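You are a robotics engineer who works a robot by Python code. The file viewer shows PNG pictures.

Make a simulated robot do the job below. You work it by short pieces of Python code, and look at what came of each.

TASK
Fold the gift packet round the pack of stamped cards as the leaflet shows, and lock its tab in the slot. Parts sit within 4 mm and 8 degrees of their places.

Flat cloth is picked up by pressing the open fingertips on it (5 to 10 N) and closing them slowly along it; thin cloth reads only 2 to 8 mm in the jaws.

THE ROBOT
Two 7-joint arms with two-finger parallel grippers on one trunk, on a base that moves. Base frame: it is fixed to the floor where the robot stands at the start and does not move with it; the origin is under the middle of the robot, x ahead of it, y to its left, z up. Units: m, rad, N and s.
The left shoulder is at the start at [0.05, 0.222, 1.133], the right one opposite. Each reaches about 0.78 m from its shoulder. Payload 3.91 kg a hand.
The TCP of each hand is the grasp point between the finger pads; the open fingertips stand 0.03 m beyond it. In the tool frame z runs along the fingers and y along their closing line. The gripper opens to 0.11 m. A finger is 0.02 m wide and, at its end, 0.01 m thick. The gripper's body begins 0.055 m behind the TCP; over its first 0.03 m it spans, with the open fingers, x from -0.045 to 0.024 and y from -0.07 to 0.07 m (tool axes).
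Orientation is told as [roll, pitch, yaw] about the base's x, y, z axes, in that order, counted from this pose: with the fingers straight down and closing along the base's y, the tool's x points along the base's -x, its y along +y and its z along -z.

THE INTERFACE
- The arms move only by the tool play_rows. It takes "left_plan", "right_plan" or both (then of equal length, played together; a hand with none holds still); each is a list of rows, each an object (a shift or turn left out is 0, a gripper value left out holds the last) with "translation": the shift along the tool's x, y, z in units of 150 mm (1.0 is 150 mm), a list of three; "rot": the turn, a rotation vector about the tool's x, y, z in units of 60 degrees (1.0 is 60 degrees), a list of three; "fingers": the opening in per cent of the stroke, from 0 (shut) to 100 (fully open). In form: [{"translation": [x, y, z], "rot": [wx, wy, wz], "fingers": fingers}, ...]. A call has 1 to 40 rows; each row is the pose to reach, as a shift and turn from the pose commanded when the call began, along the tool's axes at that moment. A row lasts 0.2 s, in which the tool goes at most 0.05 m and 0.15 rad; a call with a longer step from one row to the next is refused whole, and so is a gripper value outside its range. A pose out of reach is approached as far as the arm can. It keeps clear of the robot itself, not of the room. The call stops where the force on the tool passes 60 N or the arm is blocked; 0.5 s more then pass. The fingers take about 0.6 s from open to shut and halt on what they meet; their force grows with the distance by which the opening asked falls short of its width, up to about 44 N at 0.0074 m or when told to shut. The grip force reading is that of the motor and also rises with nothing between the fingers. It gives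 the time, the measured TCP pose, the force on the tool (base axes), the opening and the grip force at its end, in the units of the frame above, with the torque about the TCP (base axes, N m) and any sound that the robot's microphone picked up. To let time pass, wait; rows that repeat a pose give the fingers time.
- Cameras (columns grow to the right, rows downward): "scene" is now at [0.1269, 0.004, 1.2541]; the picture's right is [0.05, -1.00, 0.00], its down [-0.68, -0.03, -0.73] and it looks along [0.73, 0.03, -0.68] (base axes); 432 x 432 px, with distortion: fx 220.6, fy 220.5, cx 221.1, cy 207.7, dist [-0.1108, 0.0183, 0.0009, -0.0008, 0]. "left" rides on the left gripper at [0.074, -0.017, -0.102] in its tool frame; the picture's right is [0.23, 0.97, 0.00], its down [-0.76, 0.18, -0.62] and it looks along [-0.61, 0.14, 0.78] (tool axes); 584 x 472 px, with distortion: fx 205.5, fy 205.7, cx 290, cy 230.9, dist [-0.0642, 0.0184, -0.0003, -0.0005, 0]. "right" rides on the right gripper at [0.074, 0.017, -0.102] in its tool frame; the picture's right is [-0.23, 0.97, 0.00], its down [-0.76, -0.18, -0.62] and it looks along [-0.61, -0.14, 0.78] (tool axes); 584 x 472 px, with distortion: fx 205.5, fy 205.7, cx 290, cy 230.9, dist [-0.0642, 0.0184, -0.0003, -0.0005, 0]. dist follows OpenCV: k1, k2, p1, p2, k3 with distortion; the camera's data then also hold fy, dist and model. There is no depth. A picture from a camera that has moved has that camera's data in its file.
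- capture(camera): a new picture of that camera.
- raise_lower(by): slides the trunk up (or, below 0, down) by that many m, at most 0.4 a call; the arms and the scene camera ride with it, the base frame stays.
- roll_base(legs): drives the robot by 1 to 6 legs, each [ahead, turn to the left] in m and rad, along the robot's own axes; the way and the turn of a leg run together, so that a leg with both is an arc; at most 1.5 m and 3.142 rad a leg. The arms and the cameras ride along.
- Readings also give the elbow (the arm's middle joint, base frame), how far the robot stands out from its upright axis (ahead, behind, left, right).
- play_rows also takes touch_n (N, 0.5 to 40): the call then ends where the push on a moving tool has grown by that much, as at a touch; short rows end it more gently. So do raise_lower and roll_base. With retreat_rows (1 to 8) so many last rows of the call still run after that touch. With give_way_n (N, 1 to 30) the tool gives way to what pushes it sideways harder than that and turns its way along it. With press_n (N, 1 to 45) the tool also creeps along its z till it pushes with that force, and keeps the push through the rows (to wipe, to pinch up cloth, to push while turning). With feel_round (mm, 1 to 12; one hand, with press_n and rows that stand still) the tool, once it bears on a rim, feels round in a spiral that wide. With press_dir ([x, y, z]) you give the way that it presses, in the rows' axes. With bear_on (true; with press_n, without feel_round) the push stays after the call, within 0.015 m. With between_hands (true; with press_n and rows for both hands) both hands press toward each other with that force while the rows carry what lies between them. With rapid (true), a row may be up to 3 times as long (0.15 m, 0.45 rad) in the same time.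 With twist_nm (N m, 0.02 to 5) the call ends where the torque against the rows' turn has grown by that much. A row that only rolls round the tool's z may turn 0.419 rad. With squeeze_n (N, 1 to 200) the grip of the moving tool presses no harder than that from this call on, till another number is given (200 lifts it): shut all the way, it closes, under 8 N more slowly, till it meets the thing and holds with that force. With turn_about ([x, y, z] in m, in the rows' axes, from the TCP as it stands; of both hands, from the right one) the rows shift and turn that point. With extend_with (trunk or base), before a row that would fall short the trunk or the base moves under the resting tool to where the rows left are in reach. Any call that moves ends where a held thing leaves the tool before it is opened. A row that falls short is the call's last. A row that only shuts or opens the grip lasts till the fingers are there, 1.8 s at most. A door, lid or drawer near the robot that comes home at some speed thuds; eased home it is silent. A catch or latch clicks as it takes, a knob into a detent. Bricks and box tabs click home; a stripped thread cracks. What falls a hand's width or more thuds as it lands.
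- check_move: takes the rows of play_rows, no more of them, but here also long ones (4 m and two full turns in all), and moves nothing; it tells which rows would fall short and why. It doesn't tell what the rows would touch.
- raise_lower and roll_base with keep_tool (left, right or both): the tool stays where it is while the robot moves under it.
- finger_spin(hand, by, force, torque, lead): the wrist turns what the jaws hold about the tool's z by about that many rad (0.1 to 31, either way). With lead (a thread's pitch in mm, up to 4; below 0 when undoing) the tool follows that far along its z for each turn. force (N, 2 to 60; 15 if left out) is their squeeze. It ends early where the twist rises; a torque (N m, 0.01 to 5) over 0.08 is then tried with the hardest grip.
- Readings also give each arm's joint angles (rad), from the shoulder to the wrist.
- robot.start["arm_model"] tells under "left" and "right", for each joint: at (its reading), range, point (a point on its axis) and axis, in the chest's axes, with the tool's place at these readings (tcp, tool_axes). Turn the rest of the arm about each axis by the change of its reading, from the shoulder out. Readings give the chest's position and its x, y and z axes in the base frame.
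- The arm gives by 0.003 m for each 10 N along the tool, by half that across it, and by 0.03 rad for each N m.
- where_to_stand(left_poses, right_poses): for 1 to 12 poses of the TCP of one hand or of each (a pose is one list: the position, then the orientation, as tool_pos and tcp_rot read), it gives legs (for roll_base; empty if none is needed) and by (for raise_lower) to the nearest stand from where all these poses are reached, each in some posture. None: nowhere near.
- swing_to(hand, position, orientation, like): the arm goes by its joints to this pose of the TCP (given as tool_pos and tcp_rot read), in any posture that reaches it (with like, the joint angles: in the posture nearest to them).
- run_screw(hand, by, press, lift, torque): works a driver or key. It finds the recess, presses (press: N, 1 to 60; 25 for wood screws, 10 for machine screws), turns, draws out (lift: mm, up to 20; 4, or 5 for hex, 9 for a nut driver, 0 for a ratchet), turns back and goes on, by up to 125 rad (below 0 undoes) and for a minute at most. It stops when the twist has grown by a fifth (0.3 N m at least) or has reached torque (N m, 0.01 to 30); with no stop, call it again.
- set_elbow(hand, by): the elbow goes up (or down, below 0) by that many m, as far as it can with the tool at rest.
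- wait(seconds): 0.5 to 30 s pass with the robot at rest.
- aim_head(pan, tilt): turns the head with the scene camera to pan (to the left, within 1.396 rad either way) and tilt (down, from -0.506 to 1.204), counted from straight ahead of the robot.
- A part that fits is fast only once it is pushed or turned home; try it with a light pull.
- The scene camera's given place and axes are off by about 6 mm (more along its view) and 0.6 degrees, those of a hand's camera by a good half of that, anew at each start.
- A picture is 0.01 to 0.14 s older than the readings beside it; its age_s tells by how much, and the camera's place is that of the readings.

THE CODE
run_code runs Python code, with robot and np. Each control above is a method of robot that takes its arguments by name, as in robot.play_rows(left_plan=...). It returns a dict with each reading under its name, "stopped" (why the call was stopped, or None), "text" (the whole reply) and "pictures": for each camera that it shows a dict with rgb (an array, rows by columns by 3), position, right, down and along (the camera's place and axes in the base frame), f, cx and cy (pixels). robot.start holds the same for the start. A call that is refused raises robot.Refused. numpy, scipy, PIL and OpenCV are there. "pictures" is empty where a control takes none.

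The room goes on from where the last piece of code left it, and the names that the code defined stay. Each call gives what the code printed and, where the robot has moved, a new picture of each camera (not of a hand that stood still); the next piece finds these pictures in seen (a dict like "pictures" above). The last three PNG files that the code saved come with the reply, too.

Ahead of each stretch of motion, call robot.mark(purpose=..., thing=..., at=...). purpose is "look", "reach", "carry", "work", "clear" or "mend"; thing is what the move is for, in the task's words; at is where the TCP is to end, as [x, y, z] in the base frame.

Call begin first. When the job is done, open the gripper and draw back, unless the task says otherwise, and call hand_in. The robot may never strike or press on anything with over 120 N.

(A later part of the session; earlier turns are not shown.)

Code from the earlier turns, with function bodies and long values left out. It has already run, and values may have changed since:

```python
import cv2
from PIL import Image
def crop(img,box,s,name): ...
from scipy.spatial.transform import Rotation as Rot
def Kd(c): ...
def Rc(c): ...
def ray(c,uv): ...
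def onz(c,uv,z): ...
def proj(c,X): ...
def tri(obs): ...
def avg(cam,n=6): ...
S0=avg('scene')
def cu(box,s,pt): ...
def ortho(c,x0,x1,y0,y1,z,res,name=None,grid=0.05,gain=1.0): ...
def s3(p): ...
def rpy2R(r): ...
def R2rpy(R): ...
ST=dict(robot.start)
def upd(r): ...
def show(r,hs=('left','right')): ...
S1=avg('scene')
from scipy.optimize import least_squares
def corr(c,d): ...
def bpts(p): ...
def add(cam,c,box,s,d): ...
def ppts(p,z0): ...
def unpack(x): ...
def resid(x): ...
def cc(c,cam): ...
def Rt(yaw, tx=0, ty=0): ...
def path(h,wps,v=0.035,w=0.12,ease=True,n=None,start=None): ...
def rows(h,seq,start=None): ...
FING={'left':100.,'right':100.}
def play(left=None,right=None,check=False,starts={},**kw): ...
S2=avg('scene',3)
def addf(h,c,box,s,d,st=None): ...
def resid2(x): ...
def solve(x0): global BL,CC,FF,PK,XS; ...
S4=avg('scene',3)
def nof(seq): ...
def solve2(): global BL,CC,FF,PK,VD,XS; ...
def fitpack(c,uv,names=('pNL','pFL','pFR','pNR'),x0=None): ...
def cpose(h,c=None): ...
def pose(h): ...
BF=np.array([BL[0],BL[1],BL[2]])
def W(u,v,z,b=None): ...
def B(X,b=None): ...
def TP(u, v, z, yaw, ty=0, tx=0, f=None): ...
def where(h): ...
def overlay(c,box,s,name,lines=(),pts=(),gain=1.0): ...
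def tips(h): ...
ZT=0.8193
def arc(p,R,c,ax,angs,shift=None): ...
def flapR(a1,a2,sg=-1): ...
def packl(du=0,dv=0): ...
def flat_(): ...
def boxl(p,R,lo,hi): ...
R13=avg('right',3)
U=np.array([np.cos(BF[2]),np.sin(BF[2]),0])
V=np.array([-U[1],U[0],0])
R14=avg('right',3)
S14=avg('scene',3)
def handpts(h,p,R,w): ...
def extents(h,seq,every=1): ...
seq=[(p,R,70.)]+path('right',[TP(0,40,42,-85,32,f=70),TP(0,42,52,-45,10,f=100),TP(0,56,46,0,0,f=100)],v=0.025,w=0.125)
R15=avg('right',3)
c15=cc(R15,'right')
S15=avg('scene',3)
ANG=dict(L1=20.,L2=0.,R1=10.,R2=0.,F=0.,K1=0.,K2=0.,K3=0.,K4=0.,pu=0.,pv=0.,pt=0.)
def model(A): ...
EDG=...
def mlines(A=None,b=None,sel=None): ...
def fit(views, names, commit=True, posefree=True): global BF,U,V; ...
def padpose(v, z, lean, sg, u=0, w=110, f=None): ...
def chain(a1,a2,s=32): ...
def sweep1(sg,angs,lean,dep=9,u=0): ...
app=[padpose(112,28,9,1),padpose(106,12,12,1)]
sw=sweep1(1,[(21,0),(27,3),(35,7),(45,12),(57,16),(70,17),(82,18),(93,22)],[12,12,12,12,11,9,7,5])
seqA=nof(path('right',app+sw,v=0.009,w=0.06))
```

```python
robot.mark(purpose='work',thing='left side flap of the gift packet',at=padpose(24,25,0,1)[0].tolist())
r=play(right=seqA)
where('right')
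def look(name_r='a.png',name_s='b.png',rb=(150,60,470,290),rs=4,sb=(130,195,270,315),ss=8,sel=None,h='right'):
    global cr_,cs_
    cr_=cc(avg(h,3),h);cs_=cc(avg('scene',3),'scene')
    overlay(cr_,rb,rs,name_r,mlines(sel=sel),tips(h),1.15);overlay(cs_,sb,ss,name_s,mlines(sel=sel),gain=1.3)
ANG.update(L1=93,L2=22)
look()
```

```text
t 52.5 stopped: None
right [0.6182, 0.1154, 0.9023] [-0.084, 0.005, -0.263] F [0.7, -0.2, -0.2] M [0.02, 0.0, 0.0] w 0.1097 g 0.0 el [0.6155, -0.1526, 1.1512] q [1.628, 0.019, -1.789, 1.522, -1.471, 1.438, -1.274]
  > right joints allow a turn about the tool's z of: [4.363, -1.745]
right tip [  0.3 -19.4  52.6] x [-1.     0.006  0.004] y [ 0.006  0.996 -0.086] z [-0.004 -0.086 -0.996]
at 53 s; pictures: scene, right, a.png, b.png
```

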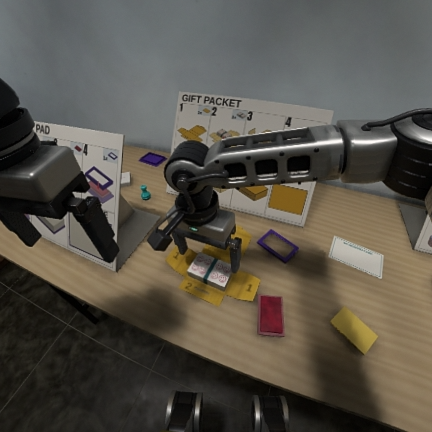

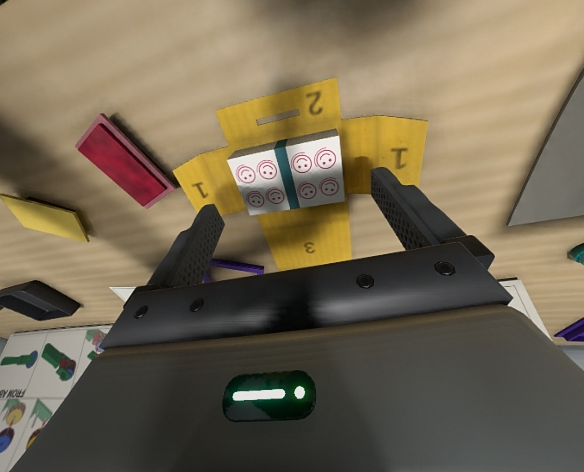

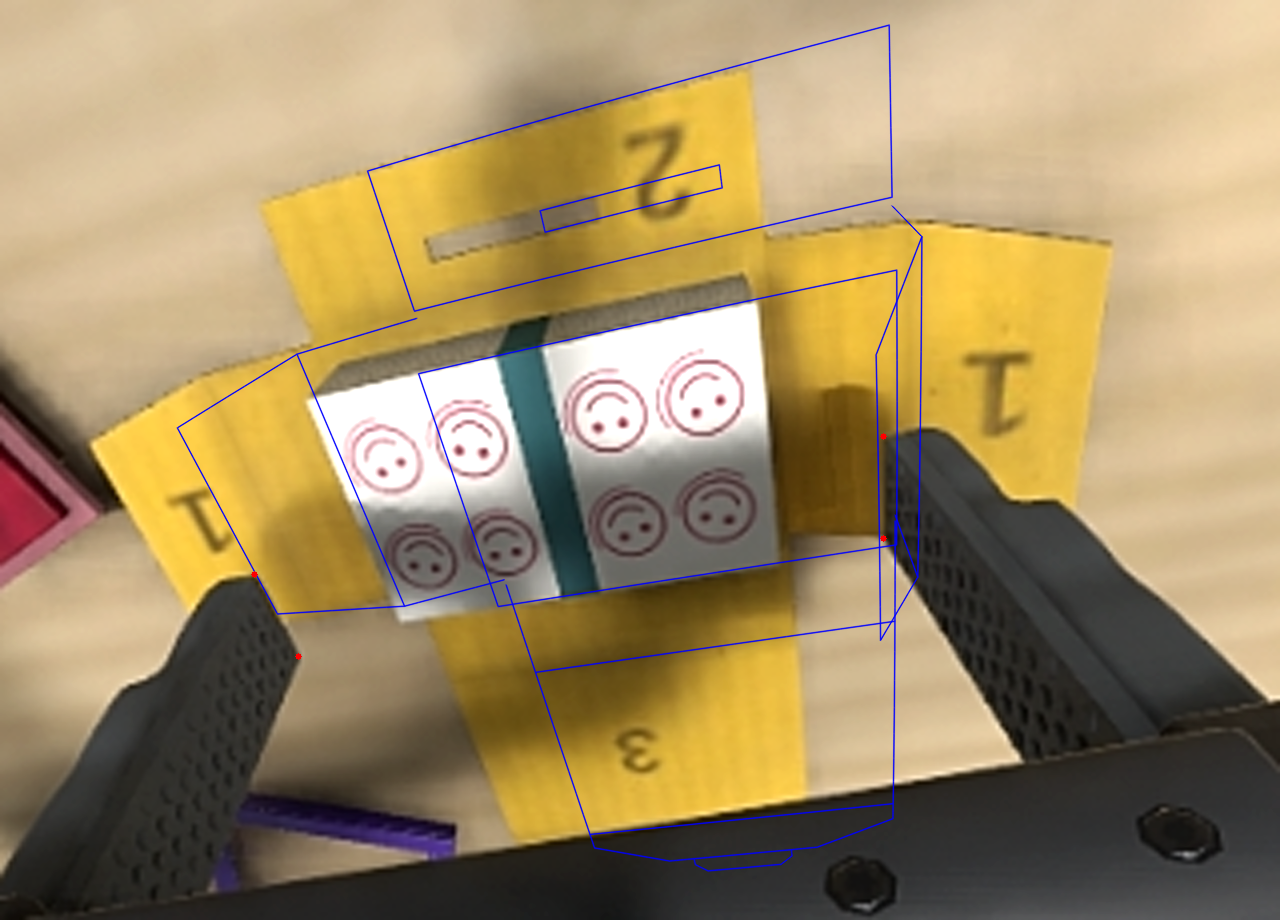

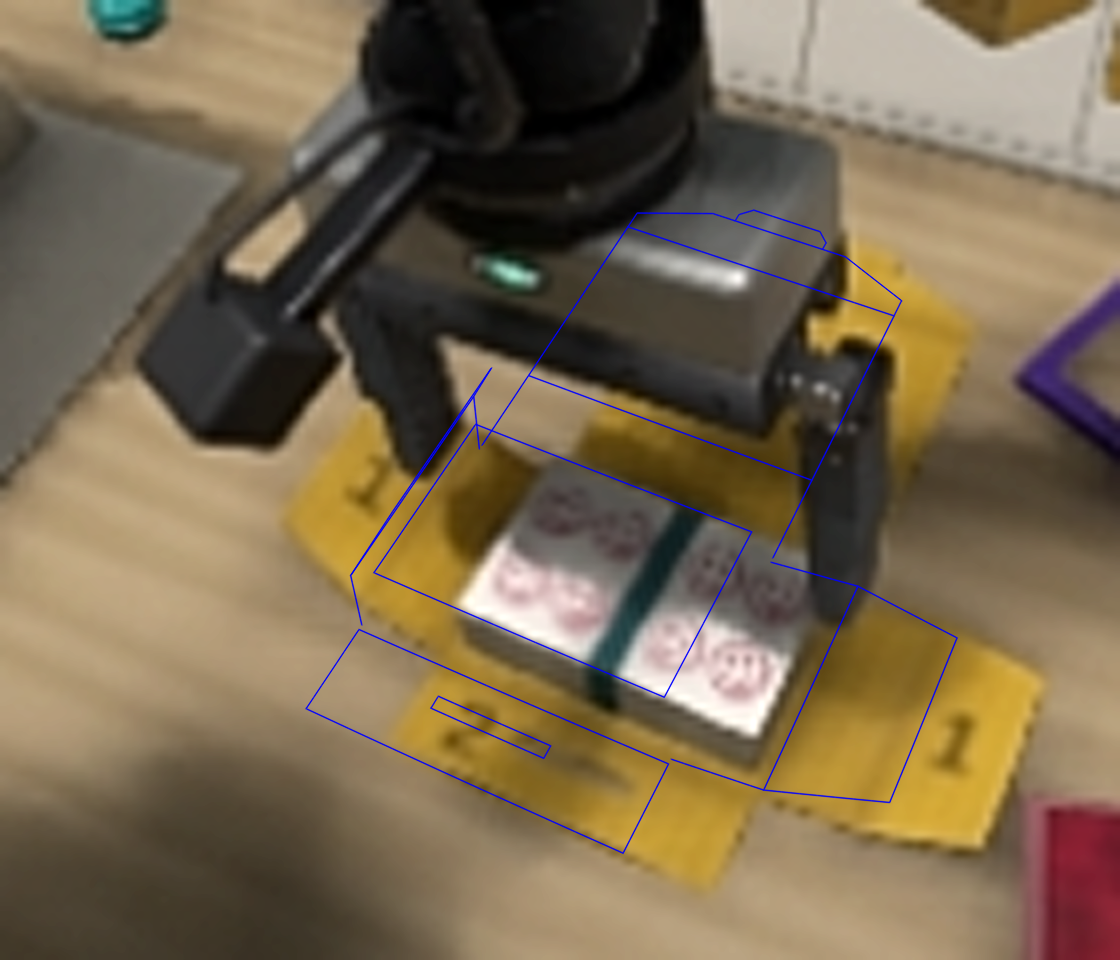

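```python
ANG.update(L1=22,L2=0)
fit([(cr_,(150,60),4,{'fL':(750,69),'fR':(260,201),'bNL':(766,237),'tNL':(1113,241),'wNL':(915,220),'tNR':(90,442),'pNL':(754,300),'pNR':(306,399),'pFL':(779,564),'pFR':(400,622),'bNR':(311,344),'bFL':(792,533)}),
     (cs_,(130,195),8,{'fR':(712,892),'fL':(388,737),'tNL':(280,517),'tNR':(984,852),'tFR':(1046,680),'pNL':(459,603),'pNR':(759,737),'mR':(974,323)})],['L1','L2','R1','pu','pv','pt'])
where('right');print(BF)
overlay(cr_,(150,60,470,290),4,'a.png',mlines(),tips('right'),1.15)
```

```text
shift [  0.2 -24.    0. ] turn -0.7 {'L1': '21.2+-3.9', 'L2': '-1.3+-6.5', 'R1': '7.8+-1.0', 'pu': '-0.3+-0.3', 'pv': '-0.8+-0.3', 'pt': '0.2+-0.3'} off [[0.2, -1.7, -0.1]] rms 0.67
right tip [-0.   4.6 52.6] x [-1.    -0.005  0.004] y [-0.005  0.996 -0.086] z [-0.003 -0.086 -0.996]
[ 0.616   0.1118 -0.2671]
at 53 s; pictures: a.png
```

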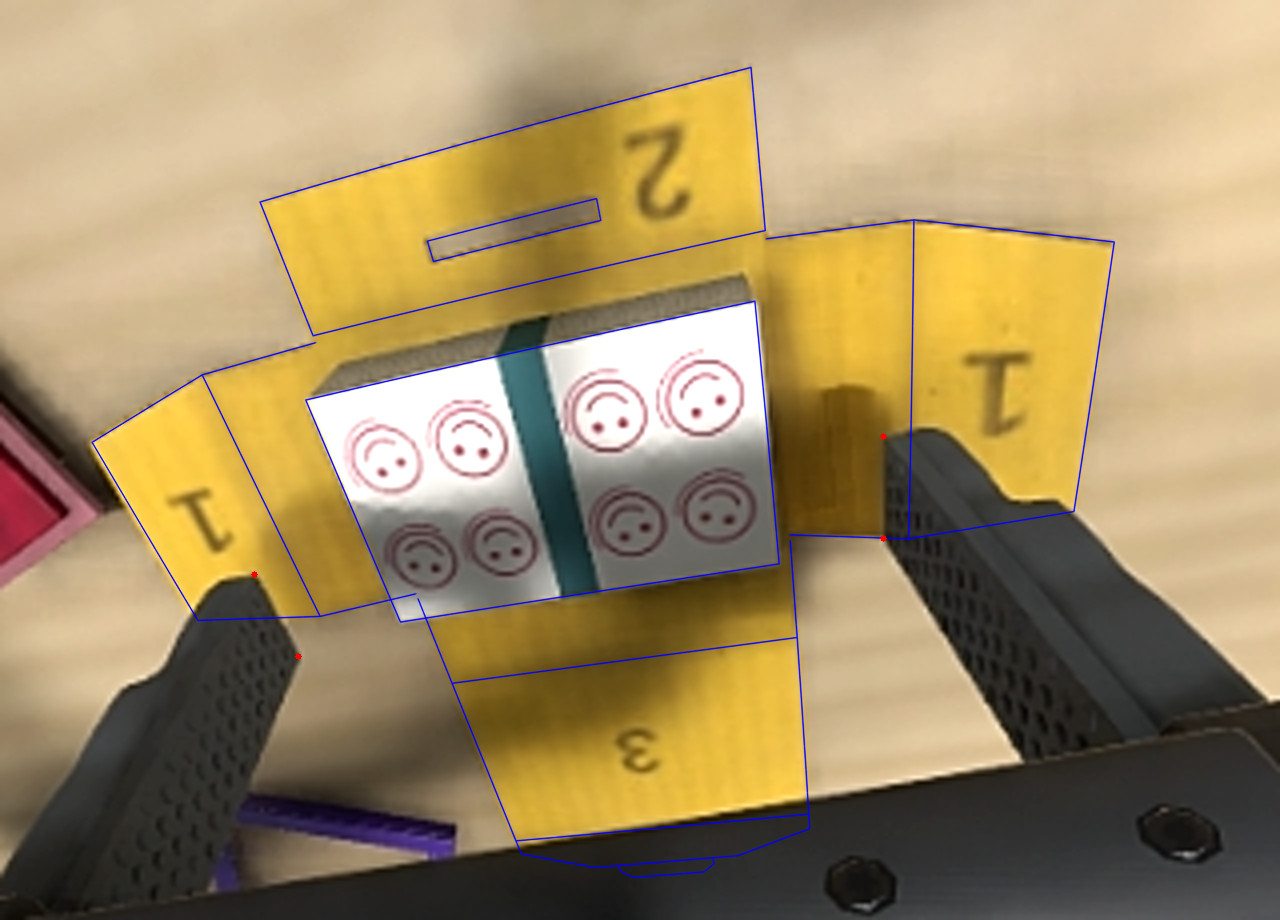

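```python
a=cv2.resize(R13['rgb'][165:265,440:520],None,fx=9,fy=9,interpolation=cv2.INTER_CUBIC)
b=cv2.resize(R14['rgb'][195:295,504:584],None,fx=9,fy=9,interpolation=cv2.INTER_CUBIC)
Image.fromarray(np.hstack([a,b])).save('a.png')
# super-resolve the leaflet from all scene views
def rect(c,quad,w=1240,h=900):
    s,t=np.meshgrid(np.linspace(0,1,w),np.linspace(0,1,h))
    X=quad[0]+s.reshape(-1,1)*(quad[1]-quad[0])+t.reshape(-1,1)*(quad[2]-quad[0])
    uv=proj(c,X).astype(np.float32).reshape(h,w,2)
    return cv2.remap(c['rgb'],uv[...,0],uv[...,1],cv2.INTER_LANCZOS4)
TL=tri([(cc(S1,'scene'),cu((160,85),7,(133,38))),(cc(S0,'scene'),cu((145,65),8,(137,73)))])[0]
TR=tri([(cc(S1,'scene'),cu((160,85),7,(1219,173))),(cc(S0,'scene'),cu((145,65),8,(1065,120)))])[0]
BLf=tri([(cc(S1,'scene'),cu((160,85),7,(45,745))),(cc(S0,'scene'),cu((145,65),8,(90,720)))])[0]
ims=[rect(cc(c,'scene'),[TL,TR,BLf]) for c in(S1,S2,S4,S14,S0)]
ref=cv2.cvtColor(ims[0],cv2.COLOR_RGB2GRAY).astype(np.float32);acc=[ims[0].astype(float)]
for im in ims[1:]:
    M=np.eye(3,dtype=np.float32);mask=np.zeros(ref.shape,np.uint8);mask[:,:1000]=1
    _,M=cv2.findTransformECC(ref,cv2.cvtColor(im,cv2.COLOR_RGB2GRAY).astype(np.float32),M,cv2.MOTION_HOMOGRAPHY,(3,80,1e-6),mask,5)
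    acc.append(cv2.warpPerspective(im,M,(1240,900),flags=cv2.INTER_CUBIC+cv2.WARP_INVERSE_MAP).astype(float))
m=np.mean(acc,0);m=m+1.3*(m-cv2.GaussianBlur(m,(0,0),6))
m=np.clip(m*1.35,0,255).astype(np.uint8)
Image.fromarray(m).save('b.png')
Image.fromarray(cv2.resize(m[560:830,20:960],None,fx=1.7,fy=1.7,interpolation=cv2.INTER_CUBIC)).save('c.png')
```

```text
at 53 s; pictures: a.png, b.png, c.png
```

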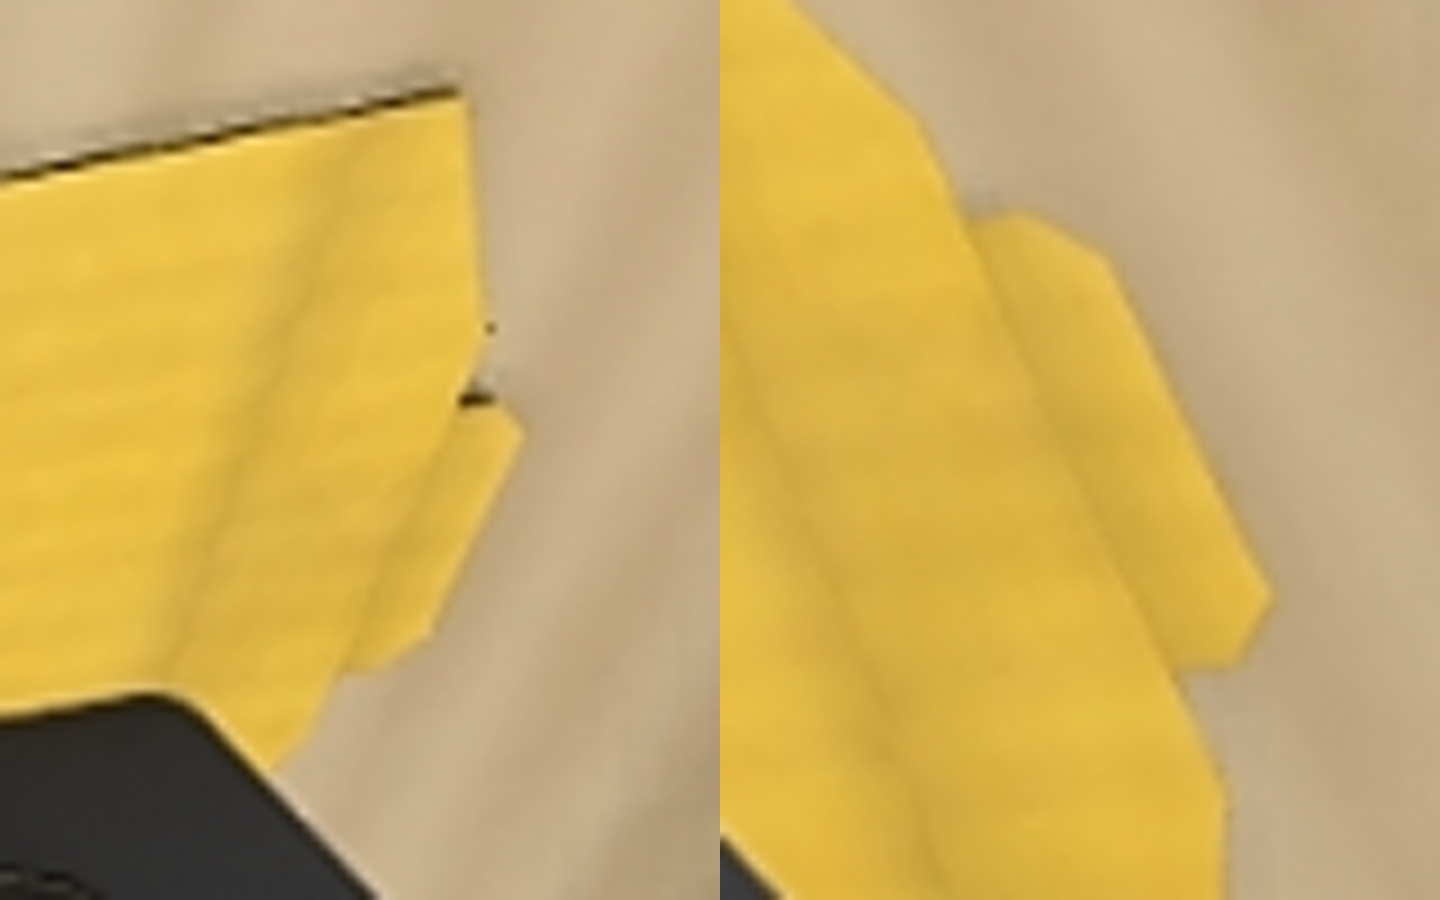

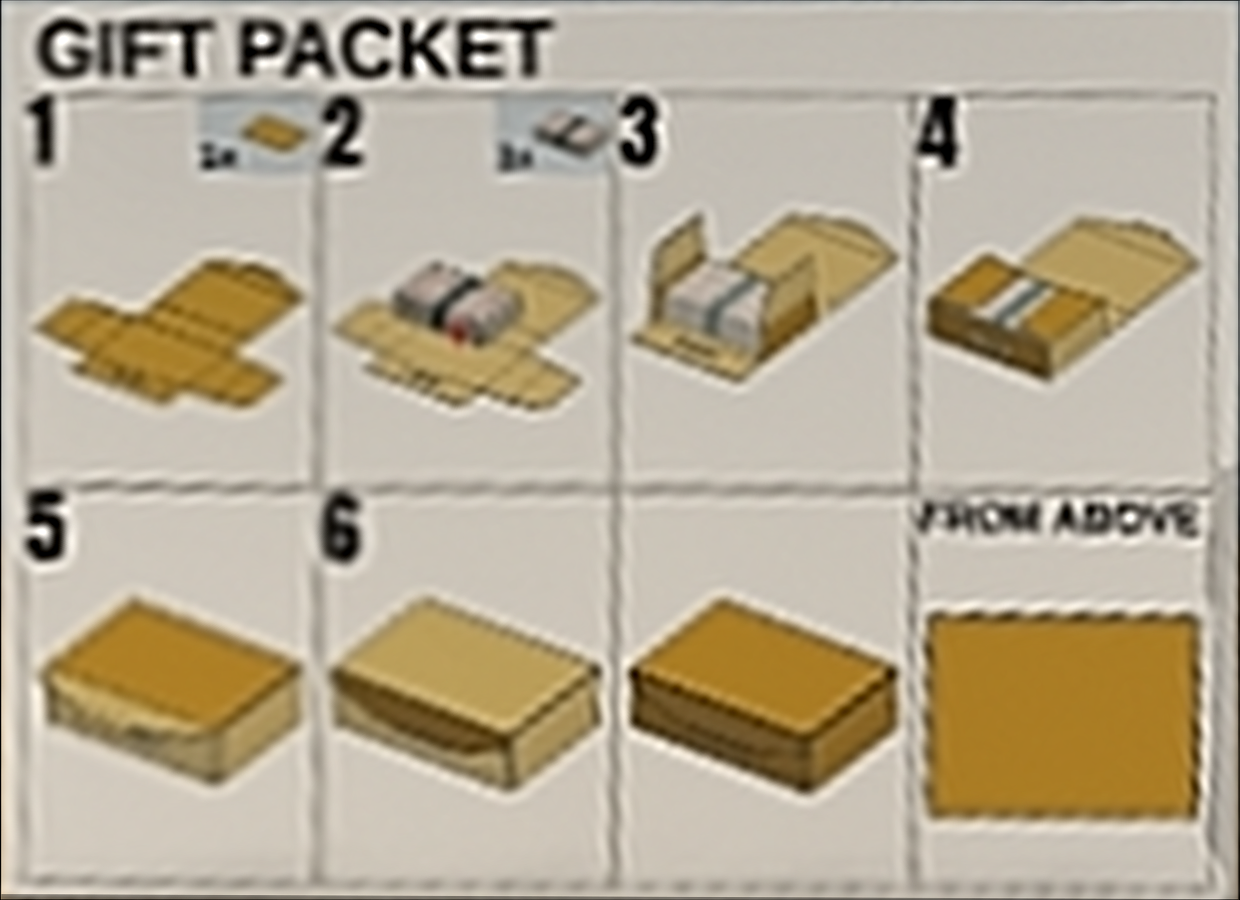

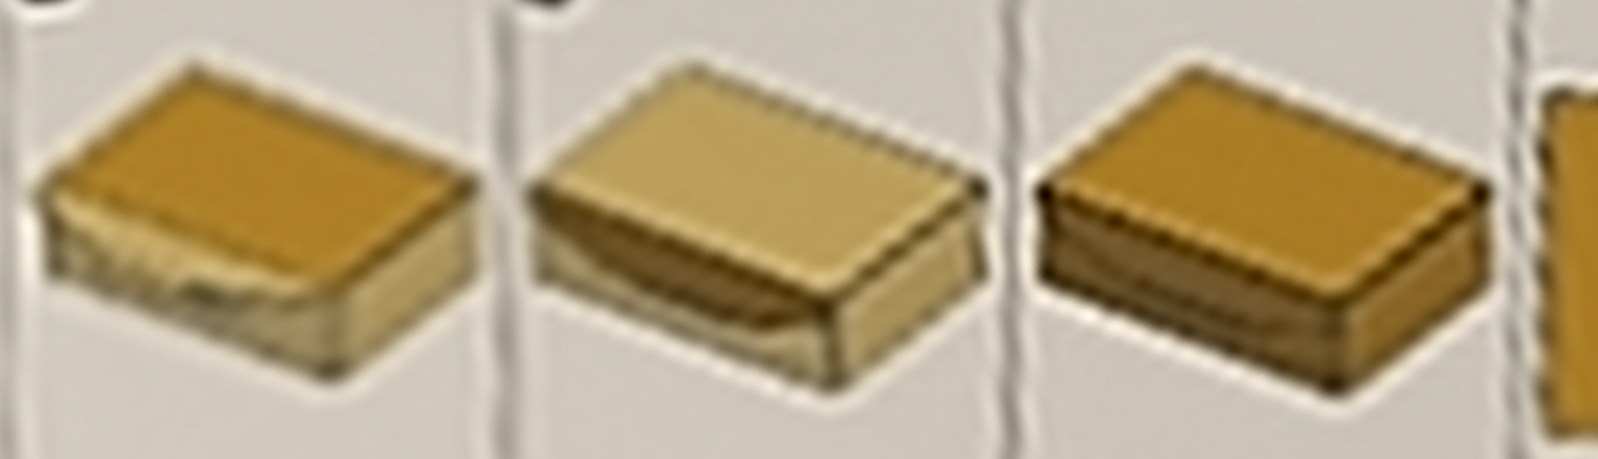

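```python
def HP(u,v,z,lu=0,lv=0,pt=(0,0,30),f=None,yaw=0):
    # tool point pt (mm) at (u,v,z); top of the hand leans lu toward +u and lv toward +v
    R=Rot.from_rotvec(-U*np.radians(lv)).as_matrix()@Rot.from_rotvec(V*np.radians(lu)).as_matrix()@Rt(BF[2]+np.radians(yaw))
    return (W(u,v,z)-R@np.array(pt)/1e3,R,f)
def boxes(h,p,R,w):
    out=[]
    for s in(1,-1):
        out.append(((-.01,min(s*w/2,s*(w/2+.011)),.008),(.01,max(s*w/2,s*(w/2+.011)),.03)))
        out.append(((-.011,min(s*w/2,s*(w/2+.018)),-.055),(.011,max(s*w/2,s*(w/2+.018)),.008)))
    out+=[((-.026,-.072,-.105),(.026,.072,-.055)),((-.046,-.005,-.1),(-.026,.05,-.055)),((-.048,-.048,-.24),(.048,.048,-.105))]
    sg=1 if h=='right' else -1
    out.append(((.06,sg*.017-.016,-.13),(.098,sg*.017+.016,-.092)));out.append(((.04,sg*.01-.01,-.135),(.07,sg*.01+.01,-.11)))
    return out
def boxpts(bx,step=.006):
    P=[]
    for lo,hi in bx:
        g=[np.linspace(lo[i],hi[i],max(2,int((hi[i]-lo[i])/step)+1)) for i in range(3)]
        G=np.stack(np.meshgrid(*g,indexing='ij'),-1);m=np.zeros(G.shape[:3],bool);m[[0,-1]]=1;m[:,[0,-1]]=1;m[:,:,[0,-1]]=1;P.append(G[m])
    return np.vstack(P)
def gap(a,b):
    (pl,Rl,wl),(pr,Rr,wr)=a,b
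    P=(pl+boxpts(boxes('left',pl,Rl,wl))@Rl.T-pr)@Rr
    d=[np.linalg.norm(np.maximum(0,np.maximum(np.array(lo)-P,P-np.array(hi))),axis=1).min() for lo,hi in boxes('right',pr,Rr,wr)]
    return round(min(d)*1e3),int(np.argmin(d))
def widths(h,seq):
    f=FING[h];o=[]
    for p,R,ff in seq:
        if ff is not None: f=ff
        o.append((p,R,f*.0011))
    return o
LU=25
def sweep2(sg,angs,lean,dep,u=15):
    out=[]
    for (a1,a2),l,dp in zip(angs,lean,dep):
        e=chain(a1,a2);d=np.array([np.sin(np.radians(l)),np.cos(np.radians(l))])
        t=e-dp*d if a1+a2<90-l else chain(a1,a2,32-dp)
        out.append(HP(u,sg*t[0],t[1],LU,sg*l,(0,sg*55,30)))
    return out
Wstart=HP(15,107,11,LU,14,(0,55,30))
seqR=nof(path('right',[HP(12,105,48,20,10,(0,55,30)),HP(15,111,27,LU,13,(0,55,30)),Wstart],v=0.018,w=0.09))
Hpose=HP(-15,-9,22.4,-50,0,(10,0,30))
Hpre=HP(-15,-9,26,-50,0,(10,0,30),f=0)
seqL=path('left',[HP(-75,40,110,-28,0,(10,0,30),f=20),HP(-35,-5,48,-47,0,(10,0,30),f=0),Hpre],v=0.03,w=0.11)
print(len(seqR),len(seqL))
n=len(seqL);seqR=seqR+[seqR[-1]]*(n-len(seqR))
print([gap(a,b) for a,b in zip(widths('left',seqL),widths('right',seqR))])
extents('right',seqR[:9],2);extents('left',seqL,3)
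play(left=seqL,right=seqR,check=True)
swL=sweep2(1,[(21,0),(27,3),(35,7),(45,12),(57,16),(70,17),(82,18),(93,24),(97,45),(97,68),(96,88)],[14,14,14,13,11,9,7,5,3,0,0],[11,11,11,11,11,10,10,10,10,10,10])
print([gap((*Hpose[:2],0),(*b[:2],.11)) for b in swL]);extents('right',swL,2)
```

```text
9 12
[(34, 7), (33, 7), (32, 7), (40, 7), (40, 7), (41, 7), (45, 7), (47, 7), (49, 3), (33, 2), (15, 2), (8, 2)]
0 fing u-9..14 v-59..90 z47 | body u-23..51 v-55..93 z130 | cam u-95..-56 v23..54 z175 | wrist u-48..62 v-25..84 z188
2 fing u-4..29 v-38..112 z46 | body u-7..72 v-32..118 z125 | cam u-71..-33 v48..81 z185 | wrist u-19..95 v-0..111 z183
4 fing u1..46 v-19..132 z44 | body u11..93 v-13..140 z115 | cam u-43..-6 v72..105 z192 | wrist u8..129 v22..135 z174
6 fing u6..60 v-7..147 z22 | body u27..111 v2..157 z86 | cam u-16..18 v92..126 z175 | wrist u31..157 v40..155 z143
8 fing u6..60 v-10..144 z5 | body u27..112 v-0..156 z68 | cam u-15..18 v91..126 z158 | wrist u32..158 v39..155 z126
0 fing u-181..-126 v32..173 z219 | body u-199..-97 v26..179 z303 | cam u-251..-209 v46..83 z339 | wrist u-212..-106 v49..155 z357
3 fing u-142..-89 v21..121 z161 | body u-173..-76 v-4..146 z238 | cam u-236..-195 v25..60 z261 | wrist u-214..-96 v14..124 z287
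6 fing u-113..-53 v7..63 z103 | body u-152..-64 v-37..107 z168 | cam u-220..-183 v1..32 z172 | wrist u-219..-91 v-20..90 z206
9 fing u-97..-21 v-23..13 z48 | body u-145..-59 v-77..67 z94 | cam u-201..-171 v-39..-8 z77 | wrist u-239..-98 v-60..50 z116
11 fing u-80..-2 v-27..9 z26 | body u-129..-44 v-81..63 z68 | cam u-183..-153 v-43..-12 z48 | wrist u-227..-86 v-64..46 z88
left hand would fall short: row 5, 6, 7, 8, 9, 10, 11, 12 (row 5: joint 4 at its end (1 is at the shoulder); short by 0.017 m and 0.07 rad; another posture of the arm reaches the last pose; with extend_with the robot looks for a place from which the rows are in reach)
[(9, 2), (14, 2), (21, 2), (26, 2), (31, 2), (37, 2), (44, 2), (37, 0), (28, 0), (23, 0), (24, 0)]
0 fing u6..60 v-16..138 z5 | body u27..112 v-7..149 z68 | cam u-15..18 v85..119 z158 | wrist u32..158 v32..149 z126
2 fing u6..60 v-25..128 z20 | body u27..112 v-16..140 z84 | cam u-15..18 v76..110 z174 | wrist u32..158 v23..139 z141
4 fing u6..60 v-49..103 z37 | body u27..112 v-42..112 z100 | cam u-15..18 v46..80 z190 | wrist u32..158 v-6..108 z158
6 fing u6..60 v-74..76 z44 | body u27..112 v-70..81 z107 | cam u-15..18 v13..46 z196 | wrist u32..158 v-38..72 z162
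8 fing u6..60 v-97..50 z36 | body u27..112 v-96..51 z99 | cam u-15..18 v-19..13 z187 | wrist u32..158 v-72..38 z151
10 fing u6..60 v-105..41 z22 | body u27..112 v-104..40 z83 | cam u-15..18 v-31..0 z171 | wrist u32..158 v-87..23 z133
at 53 s; pictures: scene
```

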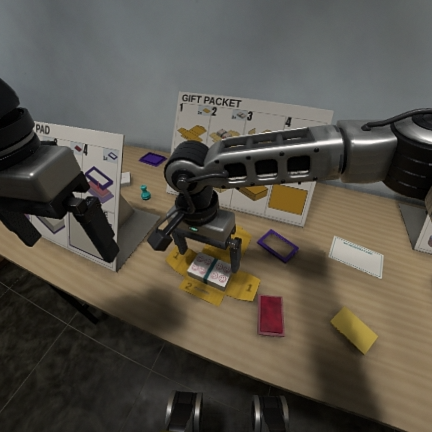

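```python
robot.mark(purpose='reach',thing='pack of stamped cards',at=Hpose[0].tolist())
r=upd(robot.roll_base(legs=[[0.0,0.3]],keep_tool='both'));show(r);print(r['robot x, y, heading'])
where('left');where('right')
look()
```

```text
t 55.7 stopped: None
left [0.493, 0.2556, 1.076] [0.001, 0.0, -0.002] F [-0.2, -0.3, -0.1] M [-0.02, -0.04, -0.01] w 0.1101 g 0.1 el [0.3334, 0.49, 1.2185] q [1.915, 0.707, -1.457, 2.124, -1.169, 1.71, -2.098]
right [0.6187, 0.1153, 0.9002] [-0.088, 0.002, -0.267] F [-1.1, -0.5, 0.0] M [-0.01, -0.02, 0.0] w 0.1097 g 0.1 el [0.6758, -0.1411, 1.1631] q [1.689, 0.394, -1.855, 1.833, -1.478, 1.389, -1.052]
[0.2472, 0.0155, 0.414]
left tip [-156.9  105.9  225.8] x [-0.965 -0.263 -0.001] y [-0.263  0.965  0.002] z [ 0.001  0.002 -1.   ]
right tip [ 0.2  1.8 51.5] x [-1.    -0.003  0.002] y [-0.003  0.996 -0.089] z [-0.002 -0.089 -0.996]
at 56 s; pictures: scene, a.png, b.png
```

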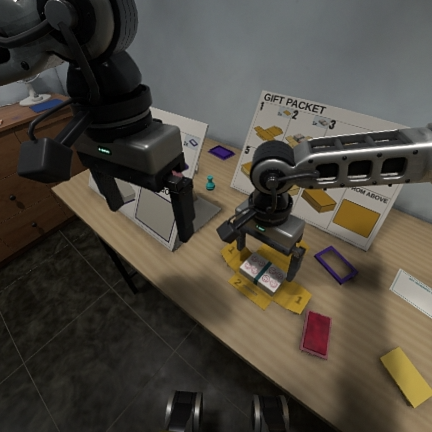

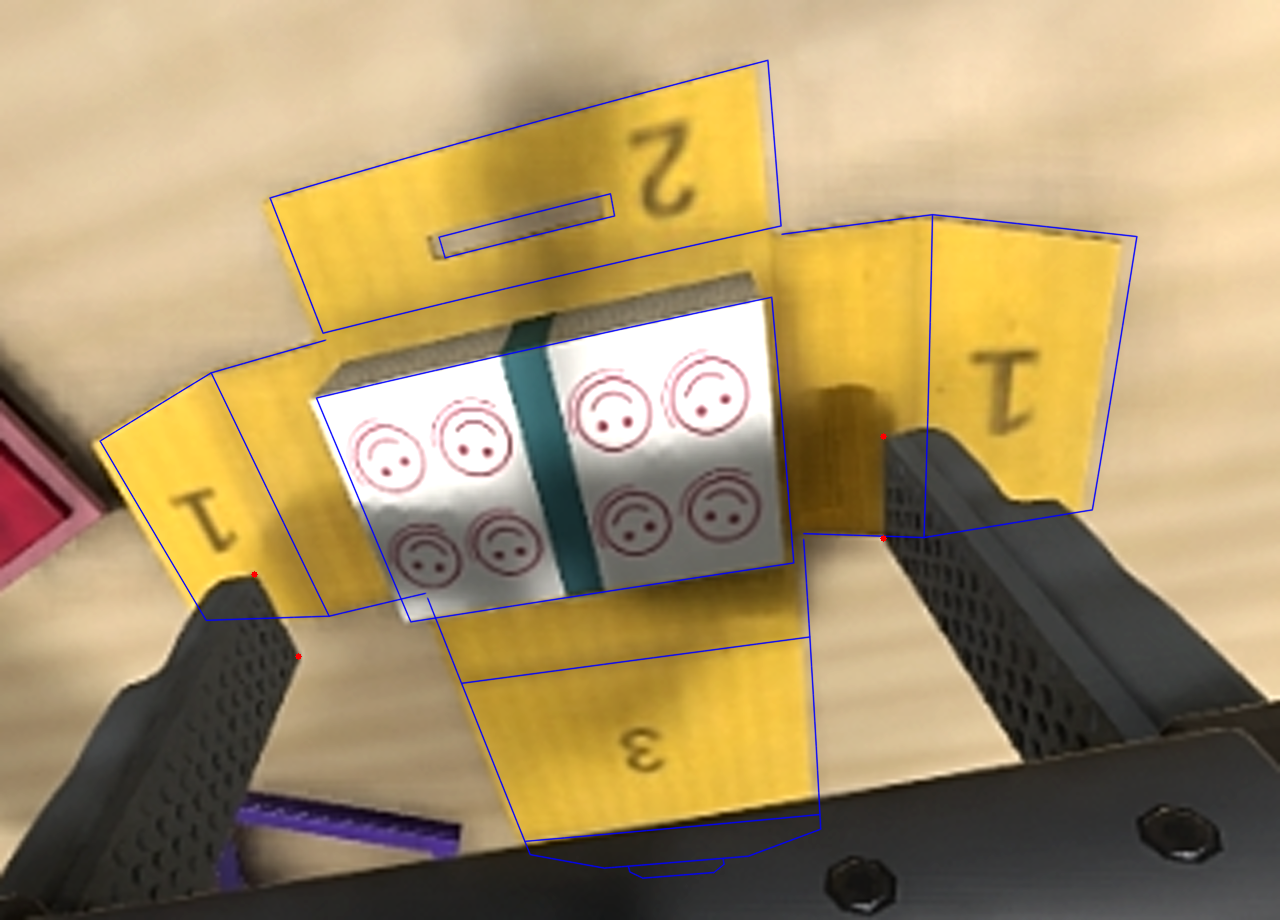

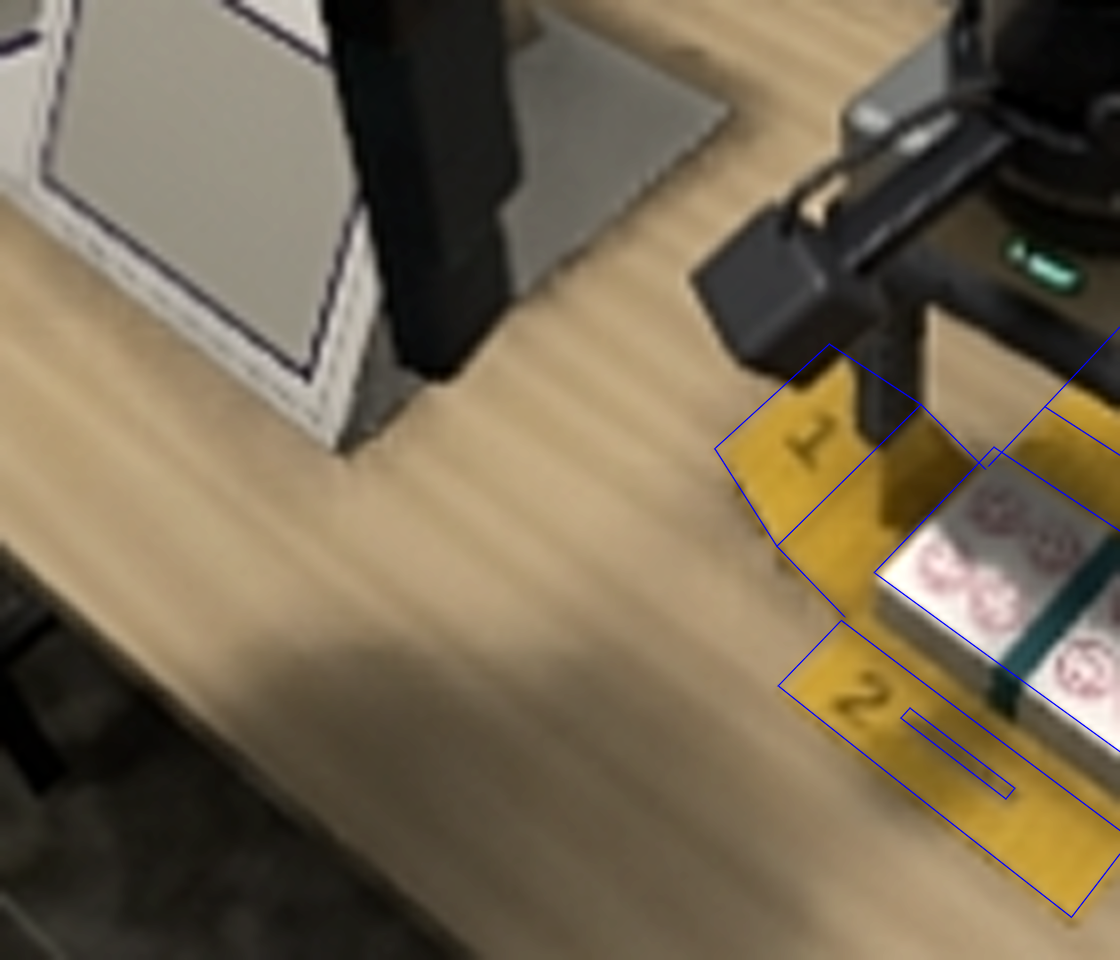

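```python
BF[:2]+=(-0.0015*V)[:2]
Wstart=HP(17,107,11,LU,14,(0,55,30))
seqR=nof(path('right',[HP(12,105,48,20,10,(0,55,30)),HP(17,111,27,LU,13,(0,55,30)),Wstart],v=0.018,w=0.09))
Hpose=HP(-16,-9,22.4,-50,0,(10,0,30))
Hpre=HP(-16,-9,28,-50,0,(10,0,30),f=0)
seqL=path('left',[HP(-75,40,110,-28,0,(10,0,30),f=20),HP(-35,-5,50,-47,0,(10,0,30),f=0),Hpre],v=0.03,w=0.11)
n=len(seqL);seqR=seqR+[seqR[-1]]*(n-len(seqR))
print([gap(a,b) for a,b in zip(widths('left',seqL),widths('right',seqR))],[round(s[2]) for s in seqL])
play(left=seqL,right=seqR,check=True)
# later poses of the left hand
p,R=pose('left')
play(left=[seqL[5],seqL[-1],HP(-50,0,0,-50,0,(10,0,30)),HP(-10,0,8,-50,0,(10,0,30))],right=[seqR[5],seqR[-1],HP(15,0,30,25),HP(165,0,10,20)],check=True);
```

```text
[(33, 7), (32, 7), (31, 7), (40, 7), (39, 7), (41, 7), (47, 7), (49, 7), (51, 3), (36, 2), (19, 2), (11, 2)] [95, 85, 71, 57, 43, 29, 18, 12, 6, 0, 0, 0]
left hand would fall short: row 12 (row 12: joint 5 at its end (1 is at the shoulder); short by 0.009 m and 0.017 rad; another posture of the arm reaches the last pose; with extend_with the robot looks for a place from which the rows are in reach)
left hand would fall short: row 2, 3, 4 (row 2: joint 5 at its end (1 is at the shoulder); short by 0.007 m and 0.017 rad; another posture of the arm reaches the last pose; with extend_with the robot looks for a place from which the rows are in reach)
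at 56 s; pictures: scene
```

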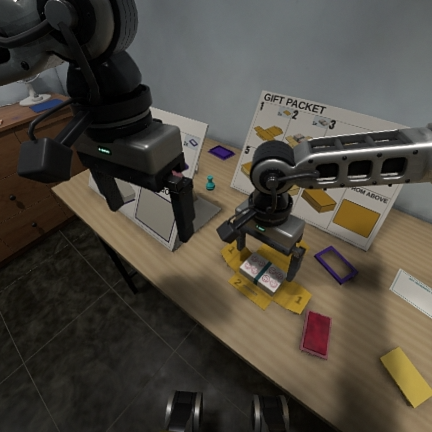

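```python
AM=robot.start['arm_model']
def fk(h,q,chest=None):
    m=AM[h];R=np.eye(3);t=np.zeros(3);pts=[]
    for i in range(7):
        a=np.array(m['axis'][i],float);a/=np.linalg.norm(a);p=np.array(m['point'][i]);pts.append(R@p+t)
        Q=Rot.from_rotvec(a*(q[i]-m['at'][i])).as_matrix();t=t+R@(p-Q@p);R=R@Q
    cp,cR=chest if chest is not None else (np.array(ST['chest position']),np.array(ST['chest axes']).T)
    return cp+cR@(R@np.array(m['tcp'])+t),cR@R@np.array(m['tool_axes']).T,cp+np.array(pts)@cR.T
print(fk('left',ST['left_joint angles'])[0],fk('right',ST['right_joint angles'])[0])
def ik(h,p,R,q0,chest=None,ez=None):
    rg=np.array(AM[h]['range'])
    def f(q):
        a,b,pts=fk(h,q,chest)
        r=list((a-p)*1e3)+list(Rot.from_matrix(b.T@R).as_rotvec()*300)+list((q-q0)*0.05)
        if ez is not None: r.append((pts[3][2]-ez)*100)
        return r
    s=least_squares(f,np.clip(q0,rg[:,0]+.06,rg[:,1]-.06),bounds=(rg[:,0]+.05,rg[:,1]-.05))
    return s.x,np.linalg.norm(s.fun[:6]),fk(h,s.x,chest)[2][3]
cp,cR=np.array(ST['chest position']),np.array(ST['chest axes']).T
for dz in(0,-0.08,-0.15):
  ch=(cp+[0,0,dz],cR);print('dz',dz)
  for nm,P_ in[('H',Hpre),('front',HP(-50,0,0,-50,0,(10,0,30)))]:
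    for e in(0.0,-0.07,-0.14):
        q,err,el=ik('left',P_[0],P_[1],np.array([1.2,.8,-1.6,2.1,-2.3,1.2,-1.]),ch,ez=ch[0][2]+e)
        print(' ',nm,e,q.round(2),round(err,1),el.round(3),B(el)[0].round(0))
```

```text
[0.4933 0.2535 1.076 ] [0.6189 0.1134 0.9006]
dz 0
  H 0.0 [ 1.66  0.2  -2.15  2.23 -2.81  1.14 -1.29] 13.4 [0.454 0.394 1.149] [-231.  231.  330.]
  H -0.07 [ 1.53  0.28 -2.05  2.23 -2.81  1.18 -1.45] 14.2 [0.441 0.413 1.114] [-248.  246.  295.]
  H -0.14 [ 1.41  0.34 -1.94  2.23 -2.81  1.21 -1.59] 15.7 [0.427 0.425 1.082] [-265.  253.  262.]
  front 0.0 [ 1.76  0.07 -2.31  2.28 -2.81  1.17 -1.06] 35.5 [0.469 0.361 1.178] [-208.  203.  359.]
  front -0.07 [ 1.64  0.21 -2.21  2.28 -2.81  1.18 -1.27] 36.1 [0.453 0.397 1.143] [-233.  233.  324.]
  front -0.14 [ 1.5   0.33 -2.08  2.28 -2.81  1.2  -1.47] 37.1 [0.431 0.424 1.104] [-261.  254.  284.]
dz -0.08
  H 0.0 [ 1.59  0.36 -1.83  2.35 -2.64  1.26 -1.58] 0.0 [0.427 0.431 1.055] [-266.  260.  235.]
  H -0.07 [ 1.32  0.4  -1.62  2.35 -2.67  1.38 -1.81] 0.0 [0.412 0.436 0.985] [-282.  260.  165.]
  H -0.14 [ 1.04  0.38 -1.39  2.35 -2.74  1.49 -2.06] 0.0 [0.389 0.421 0.915] [-300.  240.   95.]
  front 0.0 [ 1.6   0.4  -2.    2.45 -2.8   1.26 -1.46] 0.0 [0.418 0.442 1.055] [-278.  267.  235.]
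  front -0.07 [ 1.33  0.49 -1.77  2.45 -2.81  1.35 -1.72] 0.0 [0.393 0.454 0.985] [-306.  273.  165.]
  front -0.14 [ 1.14  0.51 -1.61  2.44 -2.81  1.4  -1.89] 3.1 [0.375 0.452 0.942] [-322.  266.  123.]
dz -0.15
  H 0.0 [ 1.57  0.39 -1.52  2.38 -2.39  1.4  -1.77] 0.0 [0.422 0.437 0.985] [-272.  264.  165.]
  H -0.07 [ 1.31  0.35 -1.31  2.38 -2.46  1.56 -1.96] 0.0 [0.422 0.425 0.915] [-270.  252.   95.]
  H -0.14 [ 1.04  0.25 -1.12  2.38 -2.58  1.72 -2.19] 0.0 [0.413 0.393 0.845] [-270.  219.   25.]
  front 0.0 [ 1.58  0.45 -1.65  2.46 -2.48  1.36 -1.69] 10.2 [0.409 0.451 0.985] [-289.  274.  165.]
  front -0.07 [ 1.31  0.44 -1.43  2.46 -2.53  1.51 -1.9 ] 10.2 [0.402 0.446 0.915] [-294.  267.   95.]
  front -0.14 [ 1.03  0.38 -1.22  2.46 -2.61  1.65 -2.12] 10.2 [0.389 0.421 0.845] [-301.  240.   25.]
at 56 s; pictures: none, as the robot has not moved
```

```python
LP=[('H',Hpre),('mid',seqL[5]),('front',HP(-52,0,0,-50,0,(10,0,30))),('flap',HP(-55,0,25,-55,0,(10,0,30)))]
RP=[('Wl',Wstart),('Wr',HP(17,-110,6,LU,-22,(0,-55,30))),('hold',HP(15,0,28,25)),('lid0',HP(168,0,8,15)),('lid1',HP(60,0,110,20))]
for back,dz in[(0.05,0),(0.05,-0.05),(0.05,-0.09),(0.03,-0.09)]:
    ch=(cp+[0,0,dz]-back*cR[:,0],cR);print('back',back,'dz',dz)
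    for nm,P_ in LP:
        q,err,el=ik('left',P_[0],P_[1],np.array([1.5,.4,-1.8,2.2,-2.3,1.2,-1.5]),ch,ez=ch[0][2]+0.02);print('  L',nm,q.round(2),round(err,1))
    for nm,P_ in RP:
        q,err,el=ik('right',P_[0],P_[1],np.array(ST['right_joint angles']),ch,ez=ch[0][2]+0.0);print('  R',nm,q.round(2),round(err,1),B(el)[0].round(0))
```

```text
back 0.05 dz 0
  L H [ 1.58  0.31 -2.08  2.1  -2.81  0.99 -1.47] 5.9
  L mid [ 1.65  0.58 -1.62  2.16 -1.87  1.27 -2.16] 0.0
  L front [ 1.36  0.48 -1.93  2.16 -2.81  1.04 -1.72] 25.8
  L flap [ 1.17  0.59 -1.67  2.23 -2.81  1.07 -1.95] 36.9
  R Wl [ 1.61 -0.04 -2.24  0.71 -0.64  1.54 -1.86] 0.0 [  22. -155.  315.]
  R Wr [ 1.61  0.88 -1.97  1.81 -1.09  0.88 -1.89] 0.0 [ 105. -403.  315.]
  R hold [ 1.59  0.44 -1.91  1.37 -1.02  1.28 -1.69] 0.0 [  94. -275.  315.]
  R lid0 [ 1.61  0.26 -2.2   0.74 -0.83  1.34 -2.16] 0.0 [  74. -227.  315.]
  R lid1 [ 1.57  0.49 -1.57  1.31 -1.22  1.6  -1.63] 0.0 [  97. -286.  315.]
back 0.05 dz -0.05
  L H [ 1.67  0.35 -2.    2.18 -2.69  1.02 -1.53] 0.0
  L mid [ 1.64  0.57 -1.42  2.14 -1.77  1.43 -2.21] 0.0
  L front [ 1.58  0.44 -2.04  2.27 -2.81  1.06 -1.53] 4.9
  L flap [ 1.48  0.53 -1.88  2.33 -2.81  1.12 -1.66] 15.1
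  R Wl [ 1.59  0.06 -1.85  0.78 -0.97  1.7  -1.71] 0.0 [  39. -174.  265.]
  R Wr [ 1.59  0.93 -1.78  1.86 -1.12  1.04 -1.79] 0.0 [ 102. -417.  265.]
  R hold [ 1.58  0.49 -1.71  1.41 -1.1   1.44 -1.6 ] 0.0 [  97. -286.  265.]
  R lid0 [ 1.59  0.35 -1.83  0.8  -1.15  1.52 -2.05] 0.0 [  84. -248.  265.]
  R lid1 [ 1.56  0.47 -1.37  1.29 -1.28  1.77 -1.57] 0.0 [  96. -281.  265.]
back 0.05 dz -0.09
  L H [ 1.66  0.4  -1.84  2.21 -2.54  1.08 -1.68] 0.0
  L mid [ 1.62  0.54 -1.26  2.09 -1.7   1.57 -2.25] 0.0
  L front [ 1.67  0.47 -1.98  2.32 -2.7   1.07 -1.55] 0.0
  L flap [ 1.67  0.51 -1.95  2.39 -2.78  1.11 -1.53] 0.0
  R Wl [ 1.57  0.08 -1.61  0.8  -1.13  1.83 -1.63] 0.0 [  43. -179.  225.]
  R Wr [ 1.58  0.95 -1.62  1.87 -1.12  1.16 -1.72] 0.0 [ 101. -422.  225.]
  R hold [ 1.57  0.5  -1.56  1.42 -1.14  1.56 -1.54] 0.0 [  98. -289.  225.]
  R lid0 [ 1.57  0.37 -1.6   0.82 -1.31  1.66 -2.  ] 0.0 [  86. -253.  225.]
  R lid1 [ 1.55  0.43 -1.2   1.26 -1.34  1.91 -1.53] 0.0 [  92. -271.  225.]
back 0.03 dz -0.09
  L H [ 1.66  0.39 -1.84  2.27 -2.57  1.14 -1.62] 0.0
  L mid [ 1.62  0.54 -1.24  2.16 -1.69  1.59 -2.18] 0.0
  L front [ 1.67  0.44 -1.99  2.38 -2.73  1.14 -1.5 ] 0.0
  L flap [ 1.67  0.48 -1.96  2.45 -2.8   1.19 -1.48] 0.0
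  R Wl [ 1.57  0.16 -1.61  0.98 -1.12  1.79 -1.54] 0.0 [  72. -184.  225.]
  R Wr [ 1.58  0.99 -1.63  1.96 -1.14  1.14 -1.68] 0.0 [ 114. -422.  225.]
  R hold [ 1.57  0.54 -1.56  1.52 -1.14  1.54 -1.48] 0.0 [ 116. -289.  225.]
  R lid0 [ 1.57  0.46 -1.59  1.   -1.31  1.64 -1.91] 0.0 [ 110. -265.  225.]
  R lid1 [ 1.55  0.48 -1.22  1.38 -1.29  1.88 -1.47] 0.0 [ 112. -273.  225.]
at 56 s; pictures: none, as the robot has not moved
```

```python
r=upd(robot.roll_base(legs=[[-0.04,0.0]],keep_tool='both'));show(r)
r=upd(robot.raise_lower(by=-0.08,keep_tool='right'));show(r);print(r['robot x, y, heading'],r['chest position'])
where('left');where('right')
look(sb=(200,190,340,320))
```

```text
t 57.4 stopped: None
left [0.493, 0.2553, 1.0761] [0.001, 0.0, -0.002] F [0.3, 0.3, 0.0] M [-0.01, -0.01, -0.05] w 0.1101 g 0.1 el [0.3073, 0.4682, 1.2128] q [1.883, 0.672, -1.473, 1.981, -1.229, 1.735, -2.21]
right [0.6186, 0.1155, 0.9003] [-0.088, 0.002, -0.267] F [1.2, 1.4, 0.1] M [0.02, 0.0, 0.02] w 0.1097 g 0.0 el [0.6362, -0.148, 1.1582] q [1.67, 0.36, -1.843, 1.663, -1.461, 1.408, -1.183]
t 59.2 stopped: None
left [0.4939, 0.2551, 0.9974] [0.001, -0.002, -0.002] F [-0.2, -0.4, 0.4] M [-0.01, -0.01, 0.0] w 0.1101 g 0.0 el [0.3065, 0.4708, 1.1328] q [1.883, 0.672, -1.475, 1.981, -1.23, 1.731, -2.21]
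right [0.6189, 0.1151, 0.9014] [-0.086, 0.002, -0.267] F [0.1, -0.6, 0.2] M [0.01, -0.01, 0.0] w 0.1097 g 0.1 el [0.6358, -0.1551, 1.1189] q [1.803, 0.377, -1.749, 1.67, -1.33, 1.543, -1.201]
[0.2102, -0.0006, 0.416] [0.2082, -0.001, 1.0575]
left tip [-157.1  106.   145.6] x [-0.965 -0.262 -0.003] y [-0.262  0.965 -0.   ] z [ 0.003  0.    -1.   ]
right tip [ 0.2  4.6 52.3] x [-1.    -0.002  0.002] y [-0.002  0.996 -0.088] z [-0.002 -0.088 -0.996]
at 59 s; pictures: scene, left, a.png, b.png
```

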